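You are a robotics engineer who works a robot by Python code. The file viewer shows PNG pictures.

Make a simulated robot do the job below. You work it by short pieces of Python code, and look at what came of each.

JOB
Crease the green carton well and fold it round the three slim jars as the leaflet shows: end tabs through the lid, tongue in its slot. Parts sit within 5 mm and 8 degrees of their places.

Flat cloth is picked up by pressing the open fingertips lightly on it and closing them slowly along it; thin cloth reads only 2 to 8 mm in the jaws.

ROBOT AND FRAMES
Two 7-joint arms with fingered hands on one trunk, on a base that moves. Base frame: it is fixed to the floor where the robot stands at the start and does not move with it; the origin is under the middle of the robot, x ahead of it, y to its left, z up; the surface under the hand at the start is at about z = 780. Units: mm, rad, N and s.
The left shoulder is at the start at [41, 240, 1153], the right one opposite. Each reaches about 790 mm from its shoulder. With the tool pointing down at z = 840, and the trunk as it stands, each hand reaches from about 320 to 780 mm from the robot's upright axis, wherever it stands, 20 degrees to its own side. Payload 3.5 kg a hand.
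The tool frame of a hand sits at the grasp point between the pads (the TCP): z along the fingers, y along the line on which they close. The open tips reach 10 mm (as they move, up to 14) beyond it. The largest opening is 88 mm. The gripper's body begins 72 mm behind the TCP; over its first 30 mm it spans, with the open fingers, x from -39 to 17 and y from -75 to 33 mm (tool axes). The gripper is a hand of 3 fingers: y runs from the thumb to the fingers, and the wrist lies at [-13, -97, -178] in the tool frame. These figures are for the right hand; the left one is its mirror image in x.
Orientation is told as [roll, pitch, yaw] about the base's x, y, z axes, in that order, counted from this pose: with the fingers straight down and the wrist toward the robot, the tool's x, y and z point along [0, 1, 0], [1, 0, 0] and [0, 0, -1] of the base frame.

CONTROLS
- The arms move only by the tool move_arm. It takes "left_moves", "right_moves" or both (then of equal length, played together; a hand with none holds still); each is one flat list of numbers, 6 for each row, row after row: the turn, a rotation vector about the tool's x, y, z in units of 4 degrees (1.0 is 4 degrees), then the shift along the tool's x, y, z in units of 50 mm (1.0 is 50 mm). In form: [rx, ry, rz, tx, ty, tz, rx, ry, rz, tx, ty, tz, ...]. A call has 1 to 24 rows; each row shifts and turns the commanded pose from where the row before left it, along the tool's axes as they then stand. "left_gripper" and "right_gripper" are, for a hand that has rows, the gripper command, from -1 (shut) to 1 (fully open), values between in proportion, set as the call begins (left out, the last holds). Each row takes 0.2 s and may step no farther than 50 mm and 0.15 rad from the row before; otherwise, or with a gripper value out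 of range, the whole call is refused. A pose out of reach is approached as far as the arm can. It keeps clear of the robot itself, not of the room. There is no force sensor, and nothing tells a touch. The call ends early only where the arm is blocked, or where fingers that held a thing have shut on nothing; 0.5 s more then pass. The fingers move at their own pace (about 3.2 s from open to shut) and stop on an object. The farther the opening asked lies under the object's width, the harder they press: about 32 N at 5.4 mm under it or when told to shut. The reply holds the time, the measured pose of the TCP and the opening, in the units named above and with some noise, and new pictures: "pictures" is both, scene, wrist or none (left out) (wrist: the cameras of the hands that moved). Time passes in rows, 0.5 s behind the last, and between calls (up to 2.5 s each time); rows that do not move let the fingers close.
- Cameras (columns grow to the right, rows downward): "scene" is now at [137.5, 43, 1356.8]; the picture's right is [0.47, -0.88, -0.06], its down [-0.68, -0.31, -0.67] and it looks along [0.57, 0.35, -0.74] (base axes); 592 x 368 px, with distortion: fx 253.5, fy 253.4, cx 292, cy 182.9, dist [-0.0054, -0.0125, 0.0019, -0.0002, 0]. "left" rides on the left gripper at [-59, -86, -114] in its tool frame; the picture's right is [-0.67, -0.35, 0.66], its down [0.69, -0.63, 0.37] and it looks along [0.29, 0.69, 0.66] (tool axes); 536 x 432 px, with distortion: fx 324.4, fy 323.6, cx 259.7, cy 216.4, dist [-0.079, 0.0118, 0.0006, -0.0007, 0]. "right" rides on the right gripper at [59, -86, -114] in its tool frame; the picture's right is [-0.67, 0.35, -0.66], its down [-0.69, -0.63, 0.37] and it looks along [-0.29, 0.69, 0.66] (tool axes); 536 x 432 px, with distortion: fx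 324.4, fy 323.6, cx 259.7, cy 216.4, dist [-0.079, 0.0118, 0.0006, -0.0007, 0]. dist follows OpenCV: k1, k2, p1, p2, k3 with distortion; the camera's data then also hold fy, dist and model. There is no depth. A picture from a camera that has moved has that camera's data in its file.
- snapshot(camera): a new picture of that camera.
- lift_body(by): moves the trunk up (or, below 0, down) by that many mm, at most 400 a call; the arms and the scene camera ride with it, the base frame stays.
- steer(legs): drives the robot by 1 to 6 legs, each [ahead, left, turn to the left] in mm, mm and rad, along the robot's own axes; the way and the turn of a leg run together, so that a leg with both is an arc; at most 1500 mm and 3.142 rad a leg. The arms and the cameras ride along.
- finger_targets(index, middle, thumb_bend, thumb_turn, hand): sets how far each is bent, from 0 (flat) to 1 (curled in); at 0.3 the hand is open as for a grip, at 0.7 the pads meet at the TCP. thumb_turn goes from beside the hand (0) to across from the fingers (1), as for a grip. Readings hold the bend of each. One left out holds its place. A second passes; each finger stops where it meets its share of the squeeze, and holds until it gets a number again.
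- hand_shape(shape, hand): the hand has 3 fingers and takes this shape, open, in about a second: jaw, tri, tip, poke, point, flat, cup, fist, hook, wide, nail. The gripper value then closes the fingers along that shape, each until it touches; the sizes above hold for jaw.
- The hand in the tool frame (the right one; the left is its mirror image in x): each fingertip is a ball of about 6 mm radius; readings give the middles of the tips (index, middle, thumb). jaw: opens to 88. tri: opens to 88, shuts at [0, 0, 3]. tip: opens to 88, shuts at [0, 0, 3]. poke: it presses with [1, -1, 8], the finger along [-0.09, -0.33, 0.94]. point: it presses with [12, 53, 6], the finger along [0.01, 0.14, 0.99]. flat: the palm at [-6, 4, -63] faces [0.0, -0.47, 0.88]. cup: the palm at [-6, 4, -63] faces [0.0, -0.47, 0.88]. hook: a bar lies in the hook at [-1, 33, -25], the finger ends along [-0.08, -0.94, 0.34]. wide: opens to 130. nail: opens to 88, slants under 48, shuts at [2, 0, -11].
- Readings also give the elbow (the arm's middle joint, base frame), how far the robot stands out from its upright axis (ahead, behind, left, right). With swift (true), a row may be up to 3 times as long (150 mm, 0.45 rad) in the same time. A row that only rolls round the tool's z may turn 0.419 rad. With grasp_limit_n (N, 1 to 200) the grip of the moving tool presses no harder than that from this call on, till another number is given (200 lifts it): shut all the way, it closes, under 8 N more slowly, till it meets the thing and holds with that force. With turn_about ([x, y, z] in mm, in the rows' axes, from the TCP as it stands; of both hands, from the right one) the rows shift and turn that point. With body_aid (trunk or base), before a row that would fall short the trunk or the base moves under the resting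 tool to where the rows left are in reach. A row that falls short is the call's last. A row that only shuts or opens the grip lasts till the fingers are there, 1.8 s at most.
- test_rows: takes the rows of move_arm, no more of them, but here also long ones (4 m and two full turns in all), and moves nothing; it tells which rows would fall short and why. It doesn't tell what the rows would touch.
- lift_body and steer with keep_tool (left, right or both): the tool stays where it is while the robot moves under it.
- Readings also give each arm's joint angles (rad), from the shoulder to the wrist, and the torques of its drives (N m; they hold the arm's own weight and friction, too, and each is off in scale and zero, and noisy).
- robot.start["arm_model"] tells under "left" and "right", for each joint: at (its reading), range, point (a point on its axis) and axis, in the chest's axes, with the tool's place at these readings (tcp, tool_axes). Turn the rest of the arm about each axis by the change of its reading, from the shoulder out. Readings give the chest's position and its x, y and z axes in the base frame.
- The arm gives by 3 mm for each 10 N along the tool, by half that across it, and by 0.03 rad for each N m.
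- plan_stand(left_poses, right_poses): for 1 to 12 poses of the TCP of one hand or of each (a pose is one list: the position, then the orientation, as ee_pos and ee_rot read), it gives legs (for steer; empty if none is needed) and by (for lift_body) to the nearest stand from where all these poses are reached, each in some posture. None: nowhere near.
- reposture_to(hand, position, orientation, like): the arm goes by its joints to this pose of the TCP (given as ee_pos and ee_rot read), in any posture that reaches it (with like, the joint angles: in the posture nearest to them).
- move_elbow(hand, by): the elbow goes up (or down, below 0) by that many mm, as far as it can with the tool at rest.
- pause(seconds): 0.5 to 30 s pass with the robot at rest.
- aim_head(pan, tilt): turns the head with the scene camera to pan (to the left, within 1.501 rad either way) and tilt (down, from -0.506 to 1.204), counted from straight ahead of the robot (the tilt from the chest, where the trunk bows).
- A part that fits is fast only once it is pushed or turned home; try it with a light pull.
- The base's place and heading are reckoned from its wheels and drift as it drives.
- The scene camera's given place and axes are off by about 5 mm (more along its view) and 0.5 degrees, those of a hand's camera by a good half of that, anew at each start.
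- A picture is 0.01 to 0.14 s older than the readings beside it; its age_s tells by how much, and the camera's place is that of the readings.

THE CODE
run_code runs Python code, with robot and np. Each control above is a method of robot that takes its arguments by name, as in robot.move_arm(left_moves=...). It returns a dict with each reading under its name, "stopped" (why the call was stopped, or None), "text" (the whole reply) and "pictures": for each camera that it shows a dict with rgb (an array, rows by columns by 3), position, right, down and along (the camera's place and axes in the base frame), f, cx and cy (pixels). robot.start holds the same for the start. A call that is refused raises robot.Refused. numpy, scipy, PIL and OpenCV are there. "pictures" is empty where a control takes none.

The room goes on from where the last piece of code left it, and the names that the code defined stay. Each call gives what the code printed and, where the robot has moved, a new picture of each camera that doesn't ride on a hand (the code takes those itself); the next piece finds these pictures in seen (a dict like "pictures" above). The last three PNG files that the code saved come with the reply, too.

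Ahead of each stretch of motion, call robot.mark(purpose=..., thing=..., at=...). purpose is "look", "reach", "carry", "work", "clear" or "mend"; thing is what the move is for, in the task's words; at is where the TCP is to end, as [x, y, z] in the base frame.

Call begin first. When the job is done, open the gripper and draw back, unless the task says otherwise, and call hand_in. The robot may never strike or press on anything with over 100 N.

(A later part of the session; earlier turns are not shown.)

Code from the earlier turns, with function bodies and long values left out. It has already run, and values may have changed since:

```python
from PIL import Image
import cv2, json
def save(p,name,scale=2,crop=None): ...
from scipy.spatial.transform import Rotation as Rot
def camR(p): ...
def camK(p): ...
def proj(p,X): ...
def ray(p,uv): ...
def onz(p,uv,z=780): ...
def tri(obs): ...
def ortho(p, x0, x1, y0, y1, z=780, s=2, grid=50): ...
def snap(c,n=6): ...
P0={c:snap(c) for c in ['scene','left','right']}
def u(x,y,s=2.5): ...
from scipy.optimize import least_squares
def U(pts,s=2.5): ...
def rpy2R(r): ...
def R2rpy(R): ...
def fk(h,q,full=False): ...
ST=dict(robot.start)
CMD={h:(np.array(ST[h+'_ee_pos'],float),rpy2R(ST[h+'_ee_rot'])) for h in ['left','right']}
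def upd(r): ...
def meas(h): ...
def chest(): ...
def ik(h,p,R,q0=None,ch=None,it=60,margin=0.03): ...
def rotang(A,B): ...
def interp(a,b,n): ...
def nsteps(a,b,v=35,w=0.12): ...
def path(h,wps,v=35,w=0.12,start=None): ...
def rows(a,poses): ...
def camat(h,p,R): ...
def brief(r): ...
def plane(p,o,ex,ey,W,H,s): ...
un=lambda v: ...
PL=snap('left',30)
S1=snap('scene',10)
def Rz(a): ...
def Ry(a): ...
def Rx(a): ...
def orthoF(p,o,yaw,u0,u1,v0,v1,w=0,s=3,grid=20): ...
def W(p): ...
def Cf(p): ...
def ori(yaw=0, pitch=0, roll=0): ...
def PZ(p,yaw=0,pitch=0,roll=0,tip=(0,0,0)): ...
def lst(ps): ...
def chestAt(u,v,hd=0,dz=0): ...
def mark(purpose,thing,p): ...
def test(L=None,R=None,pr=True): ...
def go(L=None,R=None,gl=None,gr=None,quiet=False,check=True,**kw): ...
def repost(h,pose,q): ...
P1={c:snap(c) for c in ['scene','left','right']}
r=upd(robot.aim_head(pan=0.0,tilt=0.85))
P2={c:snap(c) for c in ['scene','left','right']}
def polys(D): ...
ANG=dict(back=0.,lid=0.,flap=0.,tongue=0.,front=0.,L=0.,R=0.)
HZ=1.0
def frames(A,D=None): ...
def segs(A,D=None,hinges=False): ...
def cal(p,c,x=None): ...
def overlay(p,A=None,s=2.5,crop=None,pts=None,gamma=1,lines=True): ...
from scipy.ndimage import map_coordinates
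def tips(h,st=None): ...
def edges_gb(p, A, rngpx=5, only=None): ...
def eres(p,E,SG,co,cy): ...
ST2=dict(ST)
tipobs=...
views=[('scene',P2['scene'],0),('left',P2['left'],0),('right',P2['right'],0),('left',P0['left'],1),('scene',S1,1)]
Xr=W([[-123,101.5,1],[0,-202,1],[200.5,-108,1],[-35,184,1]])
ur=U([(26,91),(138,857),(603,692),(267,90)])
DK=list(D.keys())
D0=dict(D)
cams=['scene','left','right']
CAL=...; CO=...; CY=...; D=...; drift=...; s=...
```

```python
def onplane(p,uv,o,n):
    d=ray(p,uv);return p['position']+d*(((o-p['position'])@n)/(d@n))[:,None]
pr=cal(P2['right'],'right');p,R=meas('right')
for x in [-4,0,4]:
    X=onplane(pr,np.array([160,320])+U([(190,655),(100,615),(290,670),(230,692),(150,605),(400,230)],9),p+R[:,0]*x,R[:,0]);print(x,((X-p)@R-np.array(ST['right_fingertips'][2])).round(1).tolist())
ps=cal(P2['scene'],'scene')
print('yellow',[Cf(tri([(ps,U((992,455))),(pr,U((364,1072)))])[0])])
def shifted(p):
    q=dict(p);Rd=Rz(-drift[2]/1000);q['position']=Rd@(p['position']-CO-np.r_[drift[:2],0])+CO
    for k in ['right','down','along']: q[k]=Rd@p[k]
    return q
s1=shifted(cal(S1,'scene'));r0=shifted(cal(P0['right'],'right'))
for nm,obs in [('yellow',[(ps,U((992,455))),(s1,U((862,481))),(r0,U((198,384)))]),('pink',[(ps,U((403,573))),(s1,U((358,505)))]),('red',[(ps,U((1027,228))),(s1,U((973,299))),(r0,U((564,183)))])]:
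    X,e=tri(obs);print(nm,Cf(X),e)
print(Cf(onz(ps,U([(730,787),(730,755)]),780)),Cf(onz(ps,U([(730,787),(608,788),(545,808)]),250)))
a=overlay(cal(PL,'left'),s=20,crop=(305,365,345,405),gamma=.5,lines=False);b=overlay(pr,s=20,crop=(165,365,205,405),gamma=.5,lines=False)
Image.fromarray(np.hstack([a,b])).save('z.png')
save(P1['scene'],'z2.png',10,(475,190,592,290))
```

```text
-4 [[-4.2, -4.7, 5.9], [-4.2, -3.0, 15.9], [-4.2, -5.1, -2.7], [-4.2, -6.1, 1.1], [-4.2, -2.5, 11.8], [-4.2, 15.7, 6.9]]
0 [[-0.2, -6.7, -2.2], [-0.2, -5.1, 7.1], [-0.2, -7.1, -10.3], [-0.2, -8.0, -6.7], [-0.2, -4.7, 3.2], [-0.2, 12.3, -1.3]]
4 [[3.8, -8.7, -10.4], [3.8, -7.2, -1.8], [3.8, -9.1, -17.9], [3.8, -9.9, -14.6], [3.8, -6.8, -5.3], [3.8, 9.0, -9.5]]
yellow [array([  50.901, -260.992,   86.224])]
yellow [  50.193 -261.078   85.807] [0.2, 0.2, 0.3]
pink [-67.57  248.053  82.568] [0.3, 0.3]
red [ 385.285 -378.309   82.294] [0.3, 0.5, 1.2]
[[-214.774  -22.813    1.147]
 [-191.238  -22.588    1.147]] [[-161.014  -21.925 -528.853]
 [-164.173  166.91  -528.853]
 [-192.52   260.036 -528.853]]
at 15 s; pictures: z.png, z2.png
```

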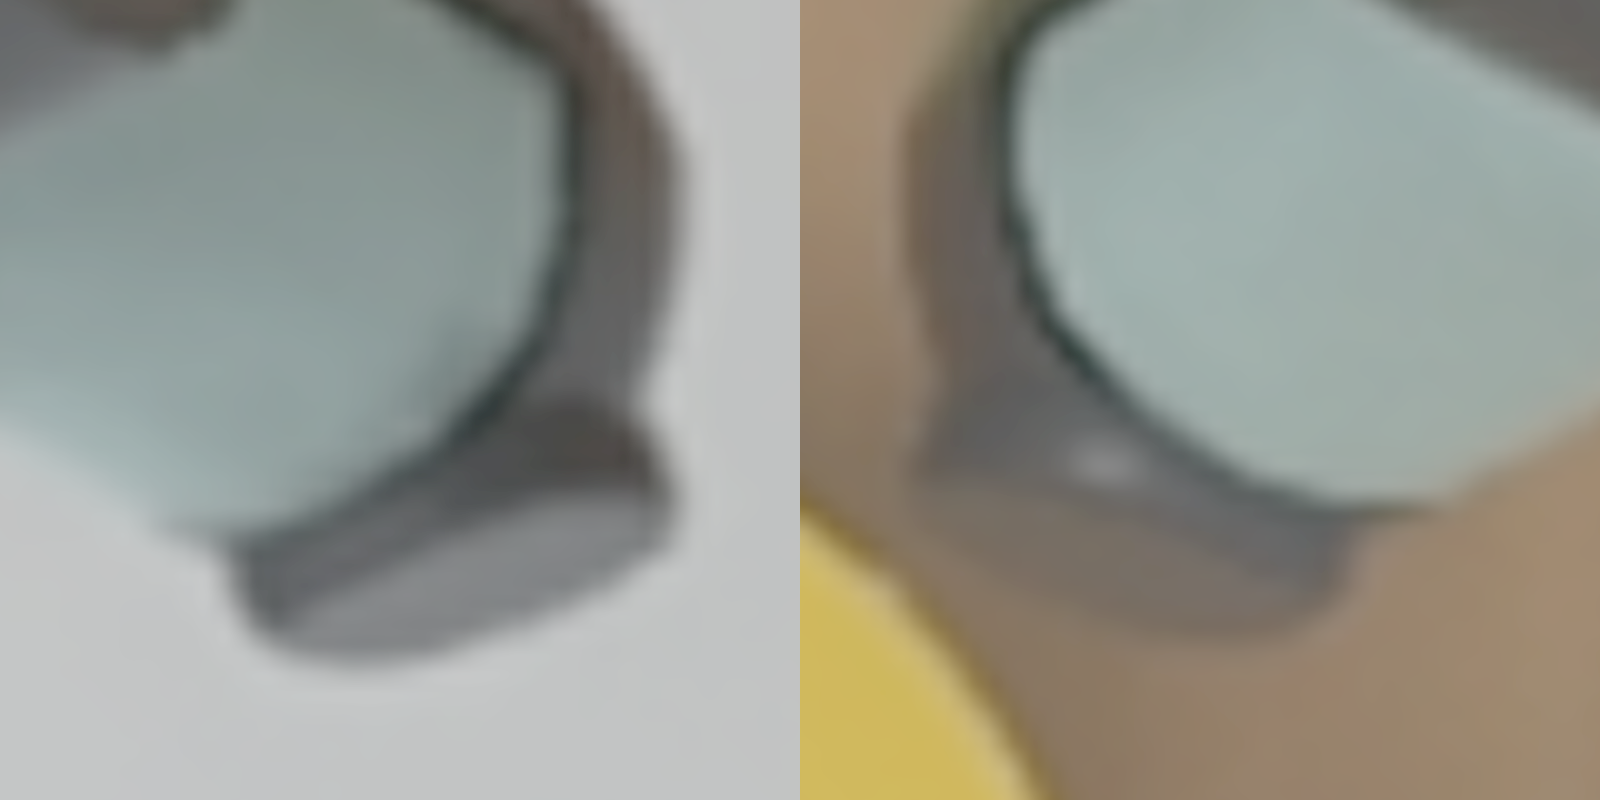

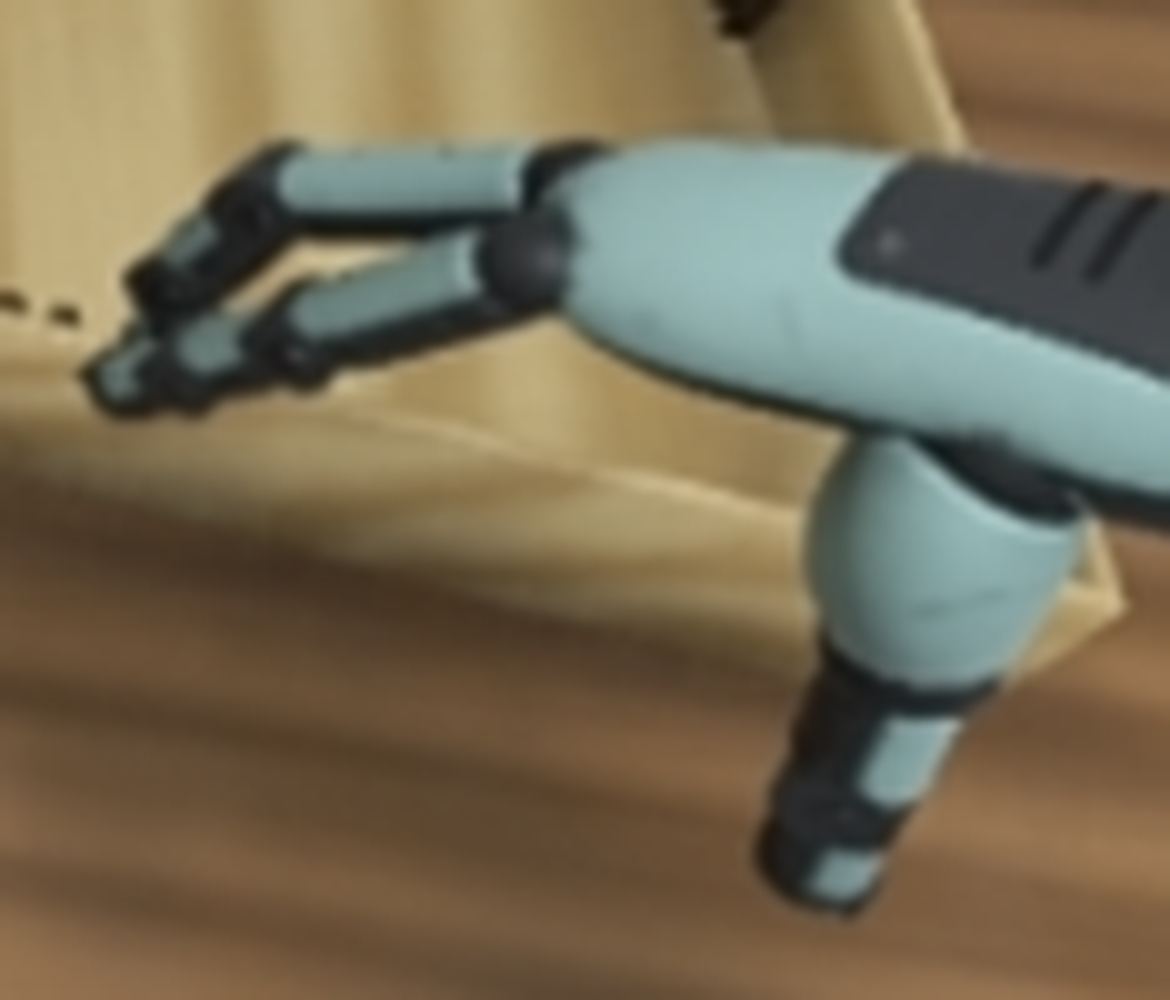

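```python
Lp=PZ([215,15,60],-10);Rp=PZ([195,-100,70],60)
L=interp(CMD['left'],Lp,8);R=interp(CMD['right'],Rp,8)
# simple sphere model of a hand (right; mirrored for left) for clearance checks
HS=np.array([[-13,-97,-178,52],[-13,-66,-137,40],[-6,-40,-108,24],[-4,-15,-90,24],[-3,8,-76,22],[3,-28,-72,17],[2,-38,-48,14],[0,-46,-22,9],[64,-96,-124,24],[35,-85,-132,16],[45,-115,-150,14],[6,30,-52,9],[-12,32,-54,9],[6,42,-28,8],[-11,48,-30,8]],float)
def hs(h,pose):
    s=HS[:,:3]*([-1,1,1] if h=='left' else 1);return pose[0]+s@pose[1].T
def clear(L,R):
    n=max(len(L),len(R));L=list(L)+[L[-1]]*(n-len(L));R=list(R)+[R[-1]]*(n-len(R));best=(1e9,)
    for k,(a,b) in enumerate(zip(L,R)):
        d=np.linalg.norm(hs('left',a)[:,None]-hs('right',b)[None],axis=2)-HS[:,3][:,None]-HS[:,3][None]
        if d.min()<best[0]: best=(round(float(d.min()),1),k,[int(i) for i in np.unravel_index(d.argmin(),d.shape)])
    return best
print(clear(L,R),test(L,R))
for yl in(0,-10,-15):
  for yr in (60,75,90):
    print(yl,yr,clear([PZ([225,0,0],yl),PZ([190,0,20],yl)],[PZ([211,-58,7],yr,tip=(-2,30,3))]))
test([PZ([228,0,-3],-10)],[PZ([211,-58,7],70,tip=(-2,30,3))])
```

```text
every row is in reach
left fingertips at the last pose, as now bent (base frame): [[675.0, 456.0, 838.0], [675.0, 470.0, 837.0], [576.0, 451.0, 839.0]]
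right fingertips at the last pose, as now bent (base frame): [[644.0, 387.0, 846.0], [658.0, 384.0, 845.0], [624.0, 290.0, 847.0]]
(53.5, 7, [11, 14]) True
0 60 (22.9, 1, [8, 8])
0 75 (22.6, 1, [13, 14])
0 90 (20.9, 1, [13, 14])
-10 60 (18.7, 1, [13, 14])
-10 75 (15.4, 1, [13, 14])
-10 90 (13.8, 1, [13, 14])
-15 60 (15.3, 1, [13, 14])
-15 75 (11.9, 1, [13, 14])
-15 90 (10.3, 1, [13, 14])
every row is in reach
left fingertips at the last pose, as now bent (base frame): [[692.0, 445.0, 775.0], [692.0, 459.0, 774.0], [593.0, 440.0, 775.0]]
right fingertips at the last pose, as now bent (base frame): [[636.0, 402.0, 786.0], [650.0, 402.0, 785.0], [633.0, 303.0, 787.0]]
at 15 s; pictures: scene
```

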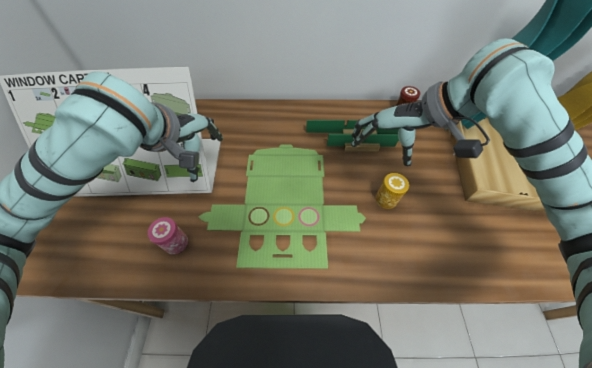

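```python
Lp=PZ([222,25,45],-5);Rp=PZ([190,-85,40],58)
L=interp(CMD['left'],Lp,8);R=interp(CMD['right'],Rp,8)
mark('reach','tongue of the green carton',Lp[0])
r=upd(robot.hand_shape(shape='hook',hand='left'));print(ST['left_bend'],ST['left_fingertips'],ST['left_opening'])
def gv(w): return float(np.clip(w/44-1,-1,1))
go(L,R,gr=gv(36))
def look(n=5): 
    global V
    V={c:cal(snap(c,n),c) for c in cams};return V
def show(cs=('left','right'),s=2.5,lines=True,gamma=.8,crop=None):
    for c in cs: Image.fromarray(overlay(V[c],pts=np.r_[tips('left'),tips('right')] if lines else None,s=s,lines=lines,gamma=gamma,crop=crop)).save(c+'.png')
def ft():
    for h in ['left','right']: print(h,ST[h+'_shape'],ST[h+'_bend'],ST[h+'_fingertips'],'-> carton',Cf(tips(h)).round(1).tolist())
ft();look();show(lines=False)
```

```text
[0.58, 0.52, 0.34, 0.16] [[-6.2, 30.2, -12.8], [9.6, 32.2, -8.1], [-41.0, 42.0, -34.8]] 40.0
t 19.9 stopped: None
L [630.  467.8 821.3] [ 0.005 -0.003  0.179] err [-0.4  2.5 -2.6] 0.008 open 40.0 q [1.047, 0.291, -0.726, 1.169, 0.77, -1.405, 1.148] tau [14.67, 3.1, 3.32, 3.06, -0.11, 0.29, 0.01]
R [626.9 352.9 817.7] [0.001 0.003 1.283] err [-2.2  2.1 -1.2] 0.003 open 35.4 q [0.922, 0.312, -0.421, 1.175, 1.302, -1.412, -0.112] tau [12.17, 3.37, 3.68, 4.7, 0.27, 0.27, -0.06]
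left hook [0.59, 0.52, 0.73, 0.13] [[-6.7, 28.6, -14.0], [8.9, 31.0, -8.8], [-41.8, 41.3, -35.3]] -> carton [[250.1, 18.1, 56.5], [253.9, 33.4, 51.4], [259.4, -18.1, 77.7]]
right jaw [0.54, 0.54, 0.53, 1.0] [[4.8, 22.6, 3.5], [-8.8, 24.5, 3.6], [-0.6, -24.2, 2.2]] -> carton [[196.4, -60.7, 35.3], [208.9, -66.3, 35.2], [176.2, -103.2, 36.7]]
at 20 s; pictures: scene, left.png, right.png
```

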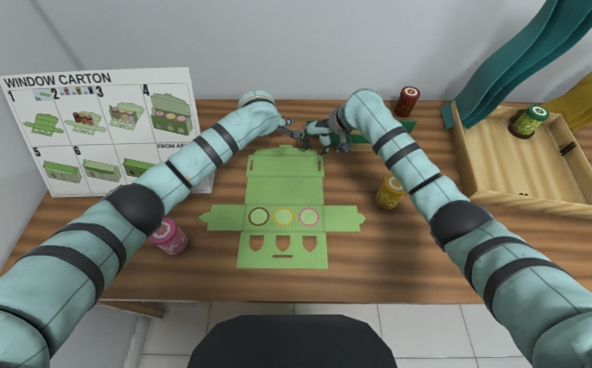

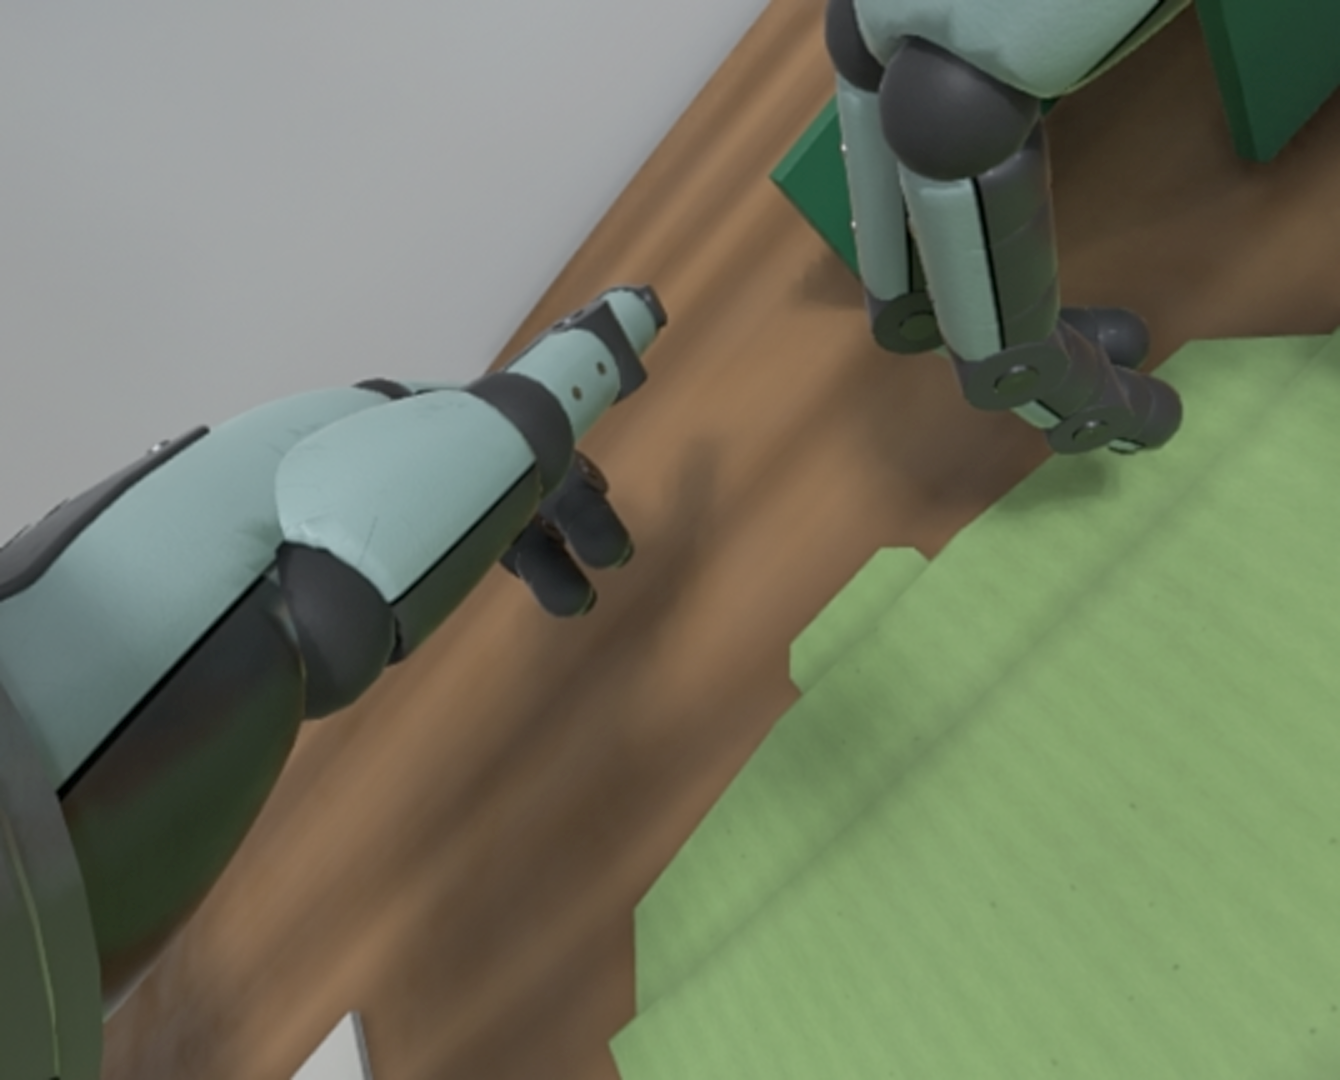

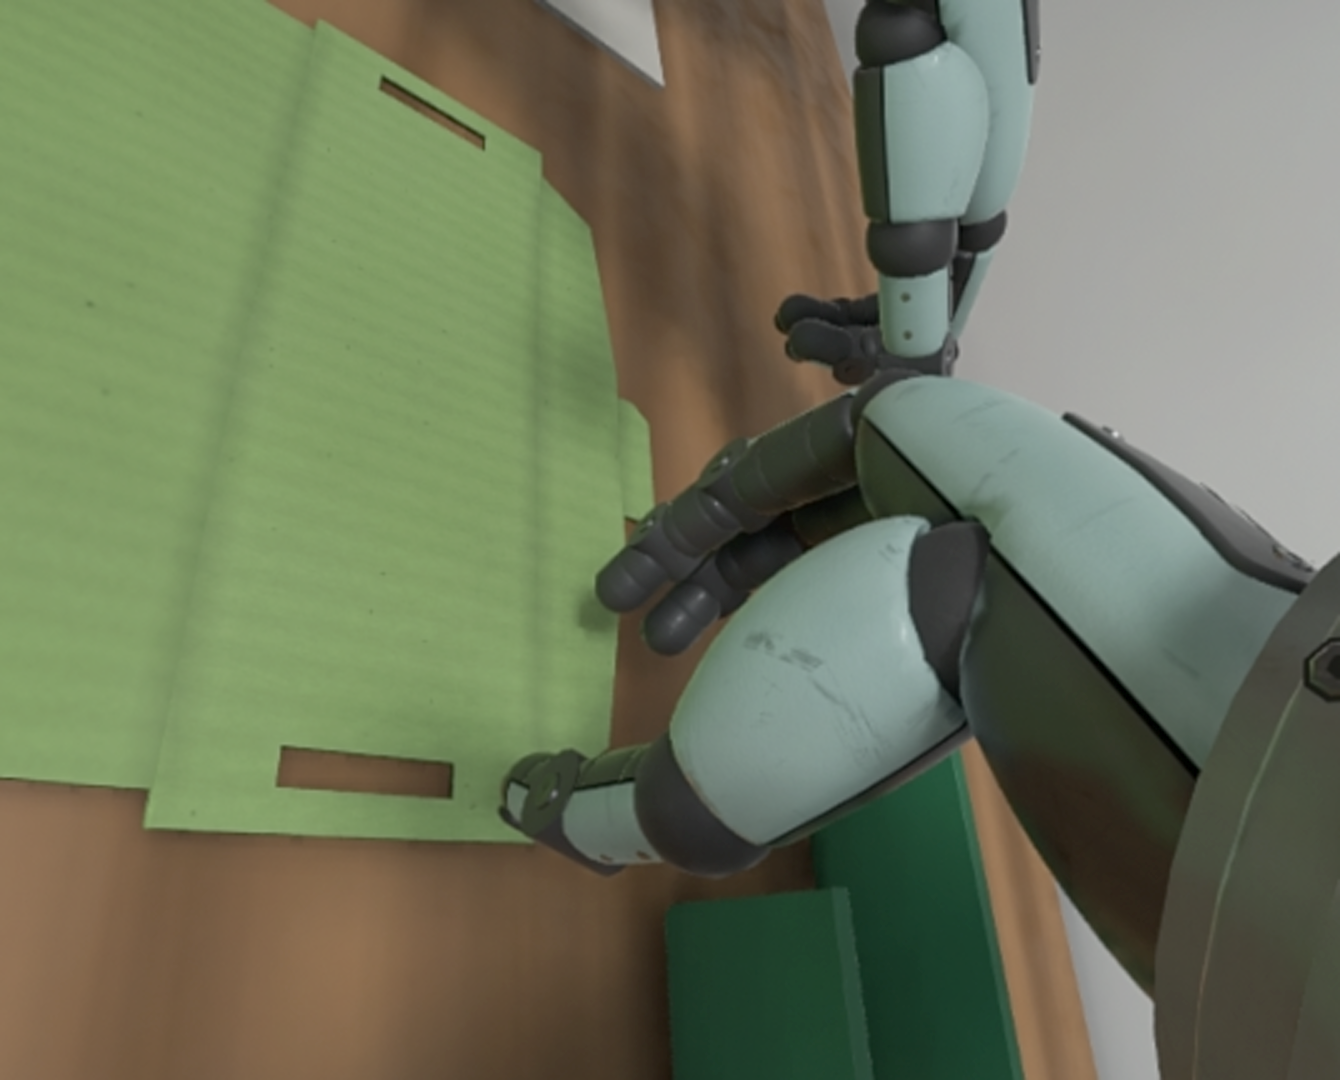

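```python
for i in range(3):
    p=robot.snapshot(camera='left')['pictures']['left'];print(p['position'],p['along'].tolist())
def sync(h,pr=False):
    T=np.array([[0,0,0],[900,0,0],[-900,0,0],[0,900,0],[0,-900,0],[0,0,900],[0,0,-900.]]);A=[];B=[]
    for t in T:
        r=robot.test_rows(**{h+'_moves':[0,0,0]+[float(x) for x in t/50]})
        B+=r[h+' fingertips at the last pose, as now bent (base frame)'];A+=list(np.array(ST[h+'_fingertips'])+t)
    A=np.array(A);B=np.array(B);R=Rot.align_vectors(B-B.mean(0),A-A.mean(0))[0].as_matrix();p=B.mean(0)-R@A.mean(0)
    if pr: print(h,'res',np.abs(A@R.T+p-B).max(),p,R2rpy(R),'mine',CMD[h][0],R2rpy(CMD[h][1]),'meas',ST[h+'_ee_pos'],ST[h+'_ee_rot'])
    return p,R
import time
t0=time.time()
for h in CMD: sync(h,True)
print(time.time()-t0)
print(ST['chest position'],ST['chest axes'],ST['robot x, y, heading'])
for h in CMD:
    for pic,s_ in [(P0[h],robot.start),(P2[h],ST2),(snap(h,3),ST)]:
        R=rpy2R(s_[h+'_ee_rot']);print(h,(pic['position']-s_[h+'_ee_pos'])@R,(camR(pic)@R).ravel())
Image.fromarray(np.hstack([overlay(V['right'],s=14,crop=(300,105,350,160),gamma=.5,lines=False),overlay(V['left'],s=14,crop=(205,195,260,250),gamma=.5,lines=False)])).save('z.png')
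show()
```

```text
[556.1 393.4 936.4] [0.6323, 0.4096, -0.6577]
[556.1 393.4 936.4] [0.6323, 0.4096, -0.6577]
[556.1 393.4 936.4] [0.6323, 0.4096, -0.6577]
left res 0.7464474342298786 [629.891 467.32  824.904] [ 0.001 -0.002  0.184] mine [630.403 465.338 823.853] [0.    0.    0.184] meas [630.0, 467.8, 821.3] [0.005, -0.003, 0.179]
right res 0.9521238589928203 [627.805 351.353 818.304] [0.    0.002 1.285] mine [629.059 350.786 818.853] [0.    0.    1.284] meas [626.9, 352.9, 817.7] [0.001, 0.003, 1.283]
13.81162142753601
[46.8, 251.5, 1154.1] [[0.9516, 0.2756, -0.1362], [-0.2781, 0.9605, 0.0002], [0.1309, 0.0377, 0.9907]] [33.8, 243.6, 0.284]
left [ -59.699  -85.326 -114.525] [-0.67  -0.348  0.656  0.686 -0.629  0.366  0.286  0.695  0.66 ]
left [ -58.331  -85.641 -116.042] [-0.669 -0.348  0.657  0.686 -0.63   0.365  0.287  0.695  0.66 ]
left [ -59.476  -85.62  -115.656] [-0.67  -0.348  0.656  0.685 -0.631  0.364  0.287  0.693  0.661]
right [  59.886  -83.714 -113.976] [-0.669  0.35  -0.655 -0.686 -0.631  0.363 -0.286  0.692  0.662]
right [  57.763  -86.36  -114.244] [-0.669  0.349 -0.656 -0.686 -0.63   0.365 -0.286  0.694  0.661]
right [  56.409  -85.314 -112.988] [-0.668  0.349 -0.657 -0.686 -0.63   0.363 -0.287  0.694  0.66 ]
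at 20 s; pictures: scene, z.png, left.png, right.png
```

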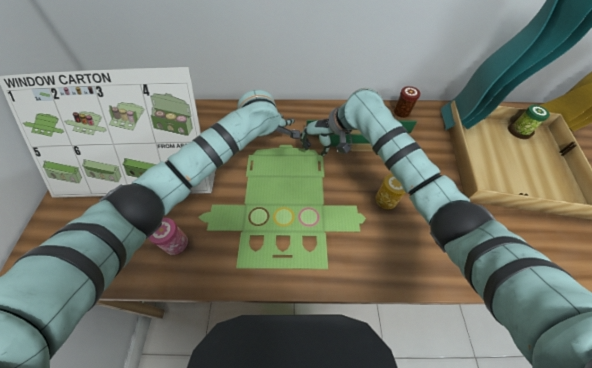

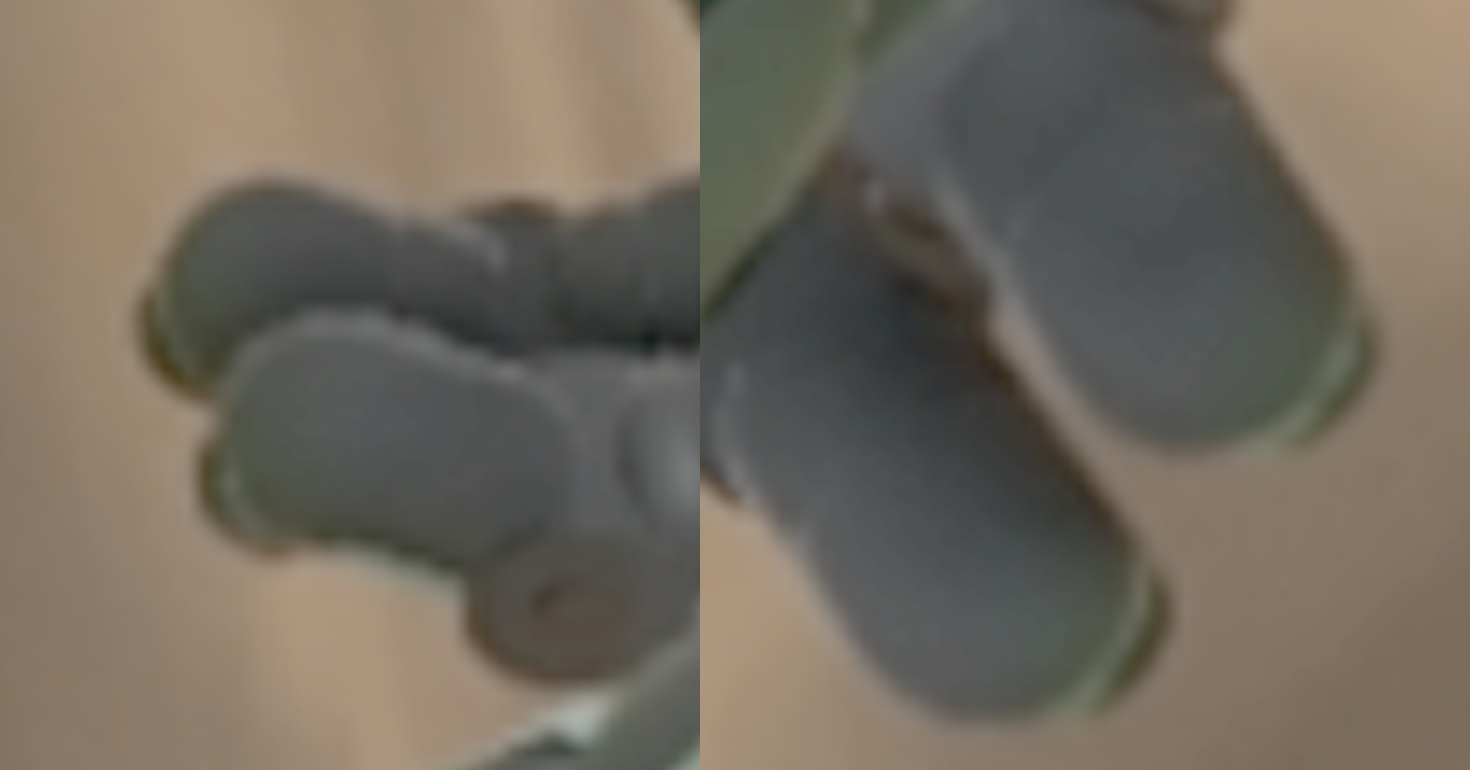

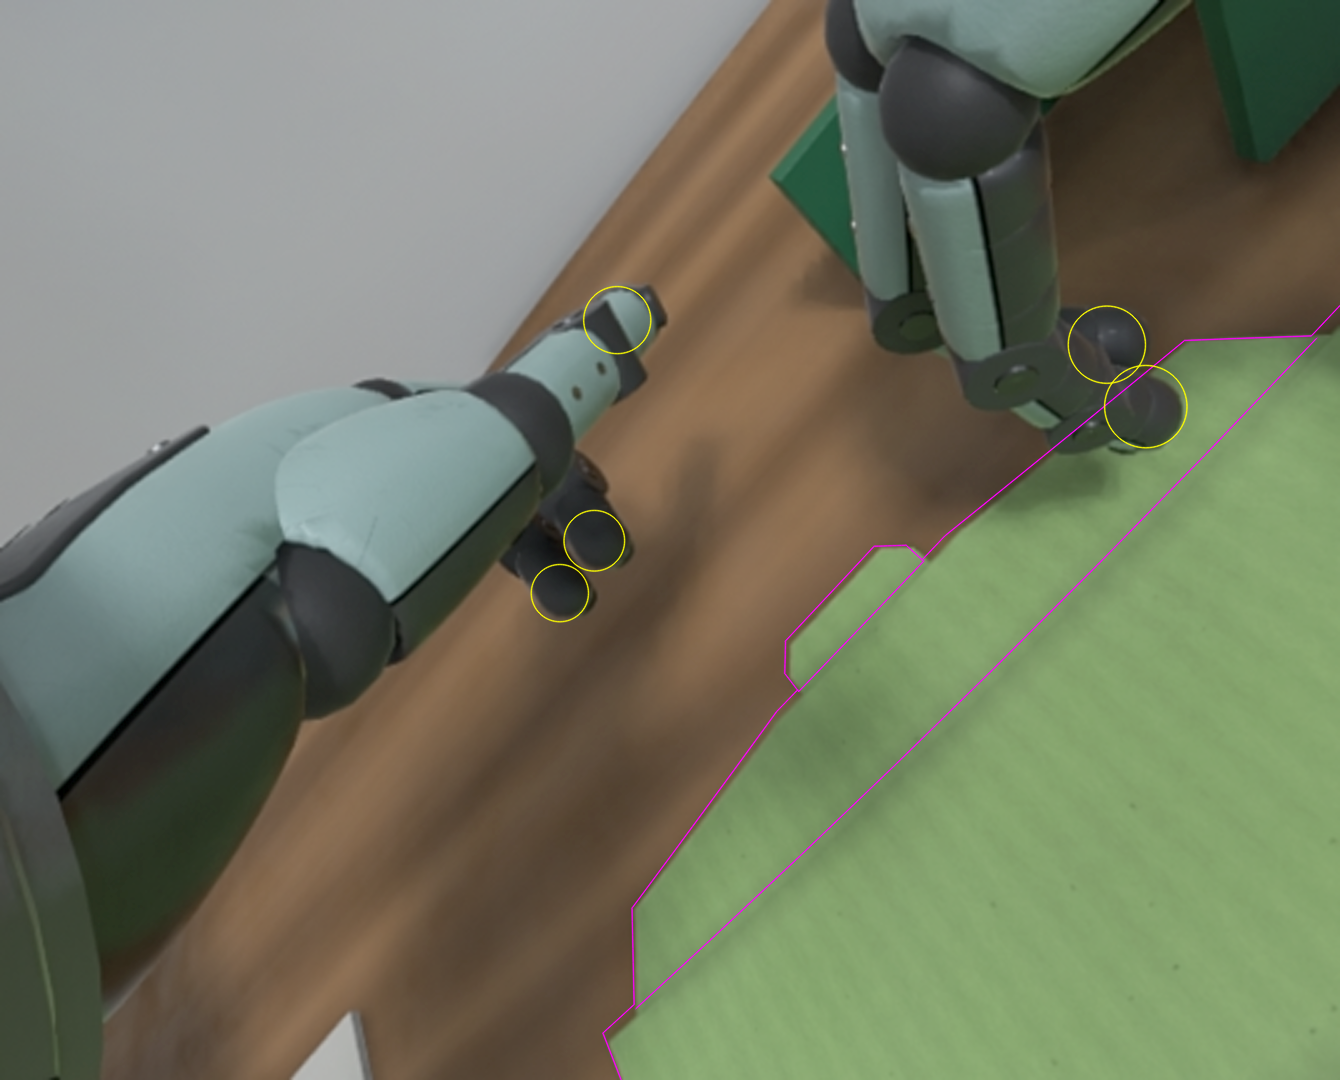

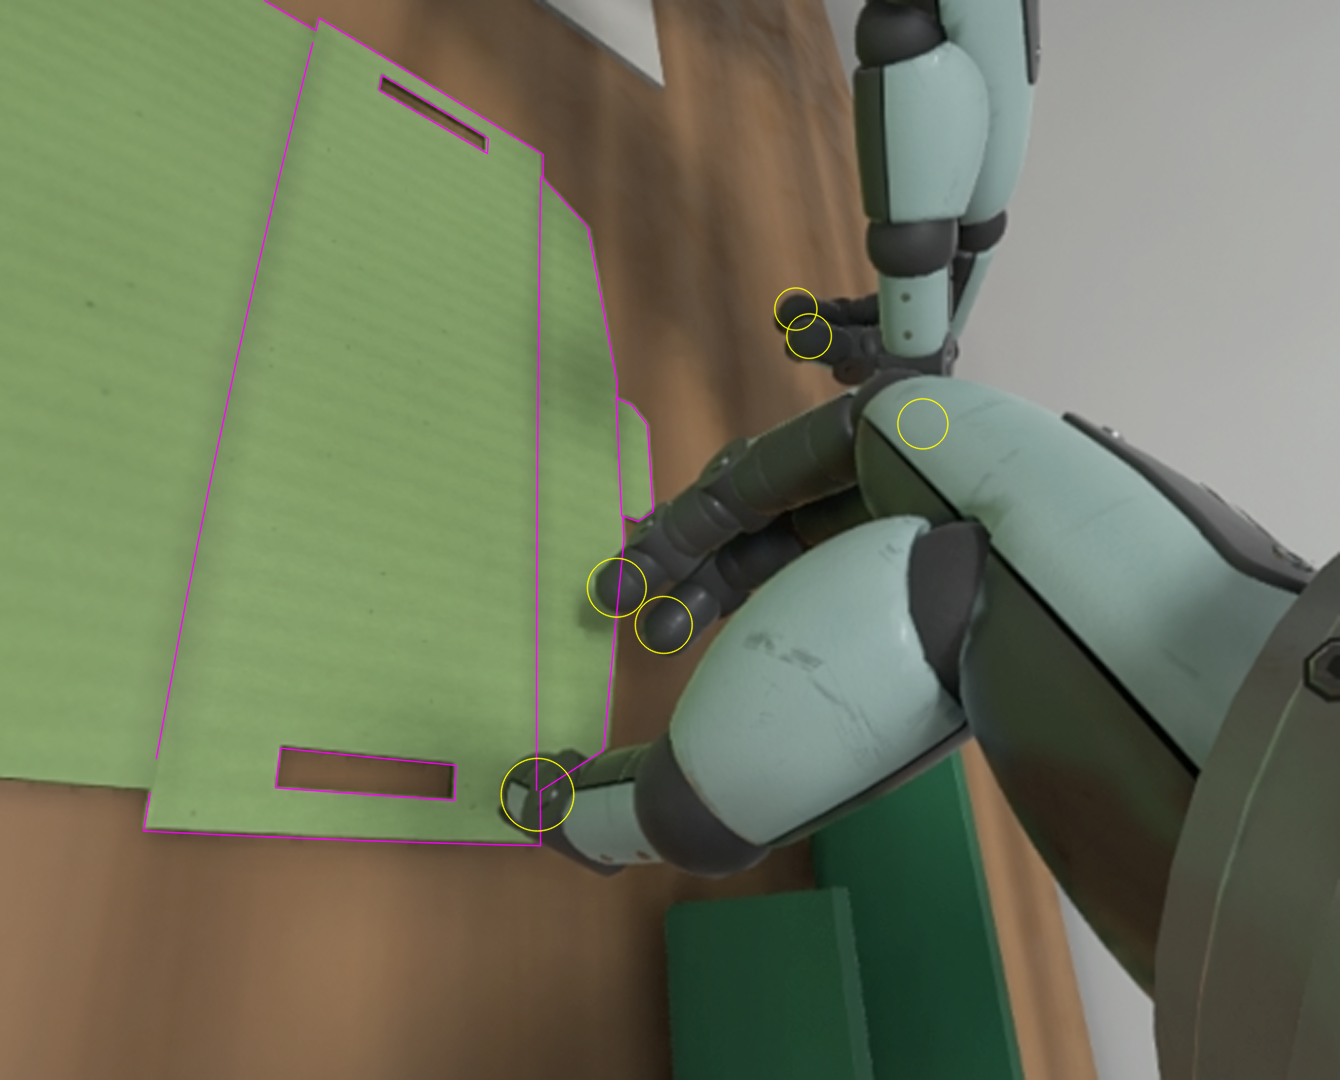

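```python
for h in CMD: CMD[h]=sync(h)
def fitflat(views,only=None,fixz=False,apply=True):
    global CO,CY
    co0,cy0=CO.copy(),CY
    for rp_ in (6,3,2):
        EE=[edges_gb(p,ANG,rp_,only) for p in views];SG=segs(ANG)
        s=least_squares(lambda x:np.concatenate([eres(p,E,SG,x[:3],x[3]/1000) for p,E in zip(views,EE)]+[[(x[2]-co0[2])*(100 if fixz else .1)]]),np.r_[CO,CY*1000],loss='soft_l1')
        CO,CY=s.x[:3].copy(),s.x[3]/1000
    print('fit n',[len(E) for E in EE],'rms',np.std(s.fun).round(2),'shift',((CO-co0)@Rz(cy0)).round(1),'deg',np.degrees(CY-cy0).round(2),CO)
    if not apply: CO,CY=co0,cy0
fitflat([V['left'],V['right']])
CO[2]=779
mark('reach','flap of the green carton',W([212,-76,9]))
upd(robot.hand_shape(shape='poke',hand='right'));ft()
HK=np.array([8.9,31,-8.8]);PK=np.array([1.5,1,2.4])
Rp=PZ([212,-76,10],58,tip=PK);Lp=PZ([253,7,14],0,tip=HK)
R=path('right',[PZ([212,-76,22],58,tip=PK),Rp],v=12);L=interp(CMD['left'],Lp,len(R))
print(clear(L,R))
go(L,R);ft();look();show()
```

```text
fit n [23, 69] rms 0.9 shift [-0.7  0.3 -0.2] deg 0.02 [422.507 381.806 778.657]
left hook [0.59, 0.52, 0.73, 0.13] [[-6.7, 28.6, -14.0], [8.9, 31.0, -8.8], [-41.8, 41.3, -35.3]] -> carton [[251.0, 17.5, 56.6], [254.8, 32.9, 51.5], [260.4, -18.8, 77.6]]
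right poke [0.59, 0.91, 0.0, 0.06] [[-0.1, 13.0, 5.0], [-7.4, -3.5, -38.1], [27.6, 34.7, -26.5]] -> carton [[196.1, -71.8, 33.8], [193.6, -89.5, 76.9], [184.2, -38.6, 65.2]]
(14.5, 3, [8, 8])
t 22.8 stopped: None
L [637.2 439.1 782.7] [0.    0.    0.271] err [ 0.3 -0.5 -1.5] 0.001 open 40.0 q [1.068, 0.162, -0.768, 0.967, 0.635, -1.307, 1.248] tau [15.39, 1.47, 2.92, 3.05, -0.1, 0.27, -0.03]
R [647.9 364.6 791.9] [-0.003  0.     1.282] err [-0.4  0.5  0.5] 0.004 open 0.2 q [0.998, 0.25, -0.412, 0.922, 1.286, -1.285, -0.291] tau [10.2, 2.61, 2.12, 2.46, -0.05, -0.31, -0.13]
left hook [0.59, 0.52, 0.73, 0.13] [[-6.7, 28.6, -14.0], [8.9, 31.0, -8.8], [-41.8, 41.3, -35.3]] -> carton [[250.8, -9.2, 17.7], [253.2, 6.4, 12.5], [263.5, -44.3, 39.0]]
right poke [0.59, 0.93, 0.0, 0.05] [[-0.1, 13.0, 5.0], [-8.2, -3.8, -39.4], [27.6, 34.7, -26.5]] -> carton [[219.5, -66.1, 7.9], [217.3, -84.6, 52.3], [207.5, -33.0, 39.3]]
at 23 s; pictures: scene, left.png, right.png
```

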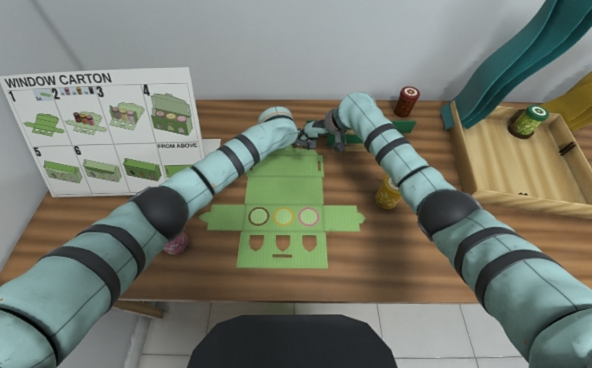

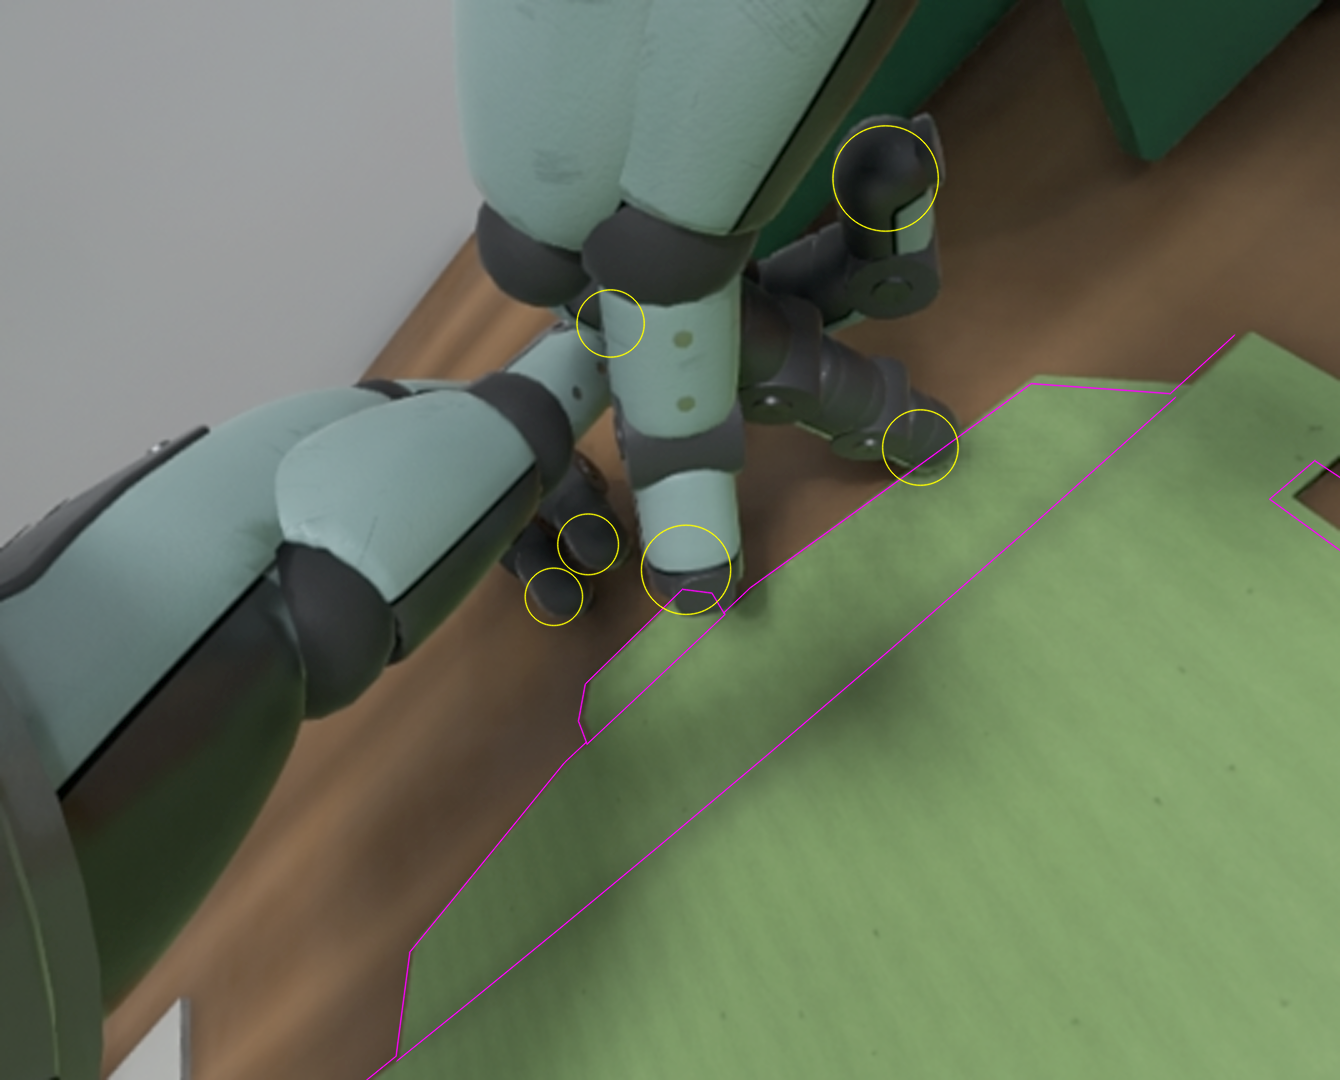

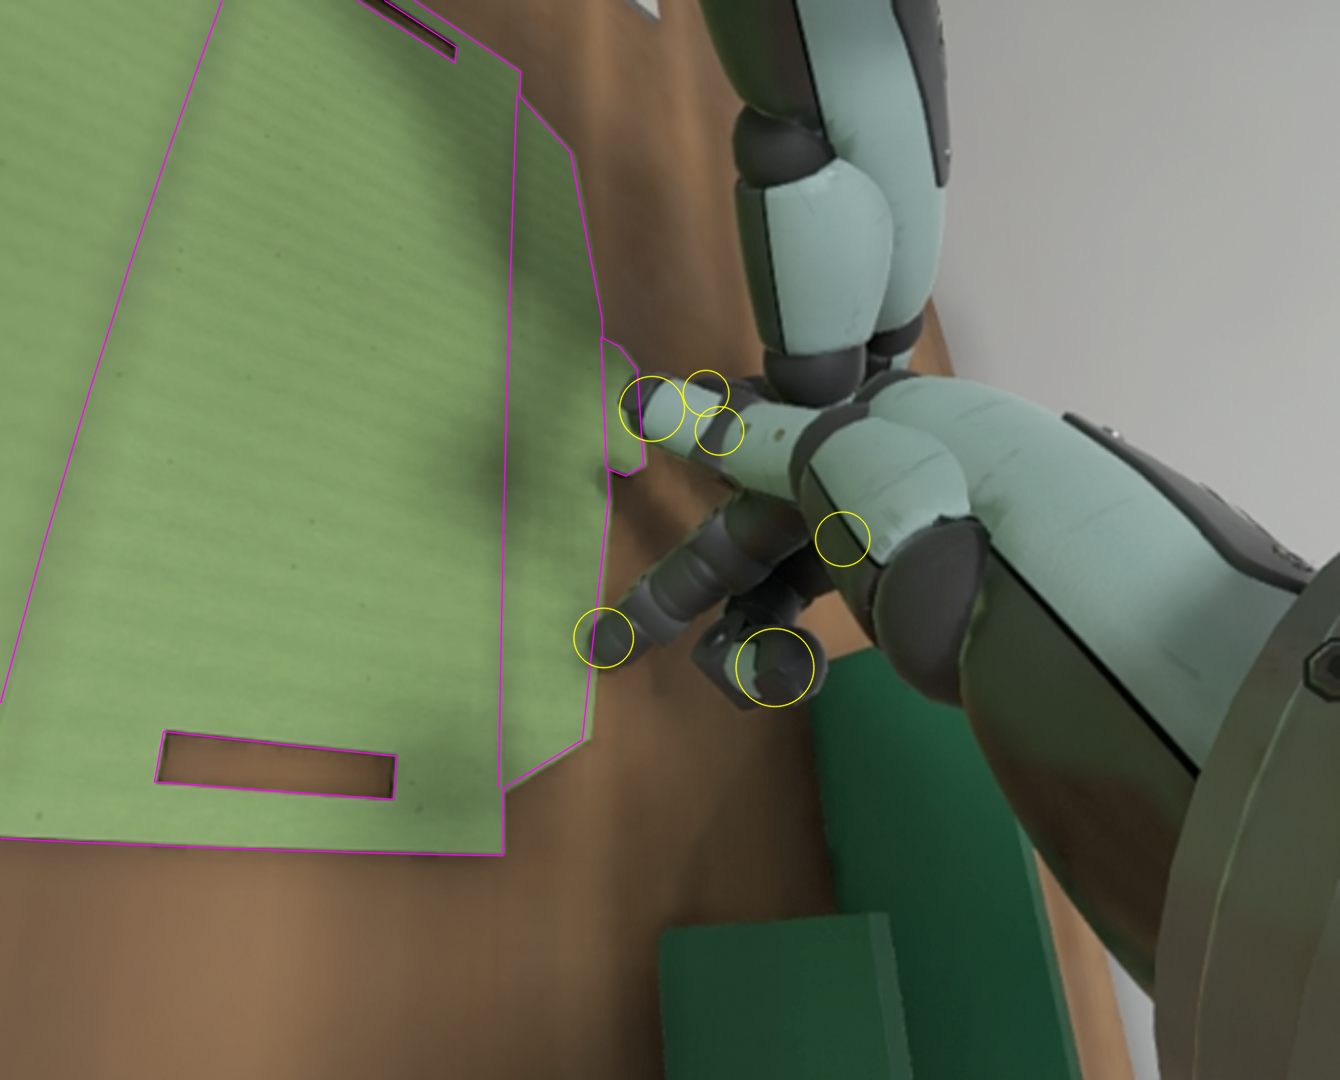

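```python
LOG=[]
_upd=upd
def upd(r):
    _upd(r);LOG.append(dict(ST));return r
PK=np.array([-0.1,13,5.])
mark('reach','flap of the green carton',W([208,-85,9]))
go(R=path('right',[PZ([212,-80,30],66,tip=PK)],v=15),quiet=True)
upd(robot.finger_targets(thumb_bend=0.15,thumb_turn=0.97,hand='right'));ft();brief(ST)
```

```text
left hook [0.59, 0.52, 0.73, 0.13] [[-6.7, 28.6, -14.0], [8.9, 31.0, -8.8], [-41.8, 41.3, -35.3]] -> carton [[251.6, -10.2, 16.9], [254.0, 5.4, 11.7], [264.3, -45.3, 38.2]]
right fingers [0.67, 0.93, 0.32, 0.5] [[1.0, 4.7, 4.5], [-8.2, -3.8, -39.4], [58.8, -39.2, -14.1]] -> carton [[208.8, -87.0, 30.6], [213.7, -98.6, 74.5], [138.1, -103.6, 49.1]]
t 25.7 stopped: None
L [638.3 438.3 781.9] [0.    0.    0.271] err [ 1.4 -1.3 -2.3] 0.001 open 40.0 q [1.066, 0.164, -0.766, 0.972, 0.635, -1.309, 1.25] tau [15.02, 1.66, 2.6, 3.32, -0.16, 0.19, 0.0]
R [647.3 349.2 814.1] [ 0.    -0.002  1.423] err [1.1 0.4 0.1] 0.002 open 59.7 q [1.009, 0.293, -0.382, 0.962, 1.426, -1.424, -0.382] tau [13.09, 4.03, 3.47, 4.44, 0.35, 0.25, -0.03]
at 26 s; pictures: scene
```

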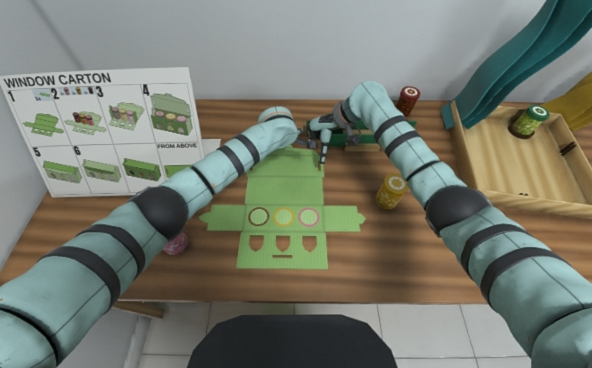

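```python
PK=np.array([1,4.7,4.5])
go(L=interp(CMD['left'],PZ([251,10,14],0,tip=HK),2),R=interp(CMD['right'],PZ([209,-84,13],70,tip=PK),2));ft();look();show()
```

```text
t 27.2 stopped: None
L [634.5 442.6 783. ] [-0.002  0.     0.271] err [ 0.4  0.7 -1.2] 0.002 open 40.0 q [1.052, 0.176, -0.763, 1.007, 0.639, -1.33, 1.257] tau [14.61, 1.98, 2.76, 3.61, -0.09, 0.14, 0.04]
R [648.  352.7 796. ] [ 0.004 -0.003  1.493] err [ 1.   0.5 -0.5] 0.005 open 50.4 q [1.045, 0.258, -0.37, 0.815, 1.461, -1.403, -0.548] tau [12.99, 4.21, 3.13, 4.67, 0.38, 0.21, -0.03]
left hook [0.59, 0.52, 0.73, 0.13] [[-6.7, 28.6, -14.0], [8.9, 31.0, -8.8], [-41.8, 41.3, -35.3]] -> carton [[249.1, -5.0, 18.0], [251.5, 10.6, 12.8], [261.8, -40.1, 39.4]]
right fingers [0.67, 0.93, 0.17, 0.93] [[0.8, 3.8, 3.9], [-8.2, -3.8, -39.4], [5.5, -60.9, -2.9]] -> carton [[209.9, -84.7, 13.1], [215.9, -95.1, 56.4], [183.4, -143.9, 19.7]]
at 27 s; pictures: scene, left.png, right.png
```

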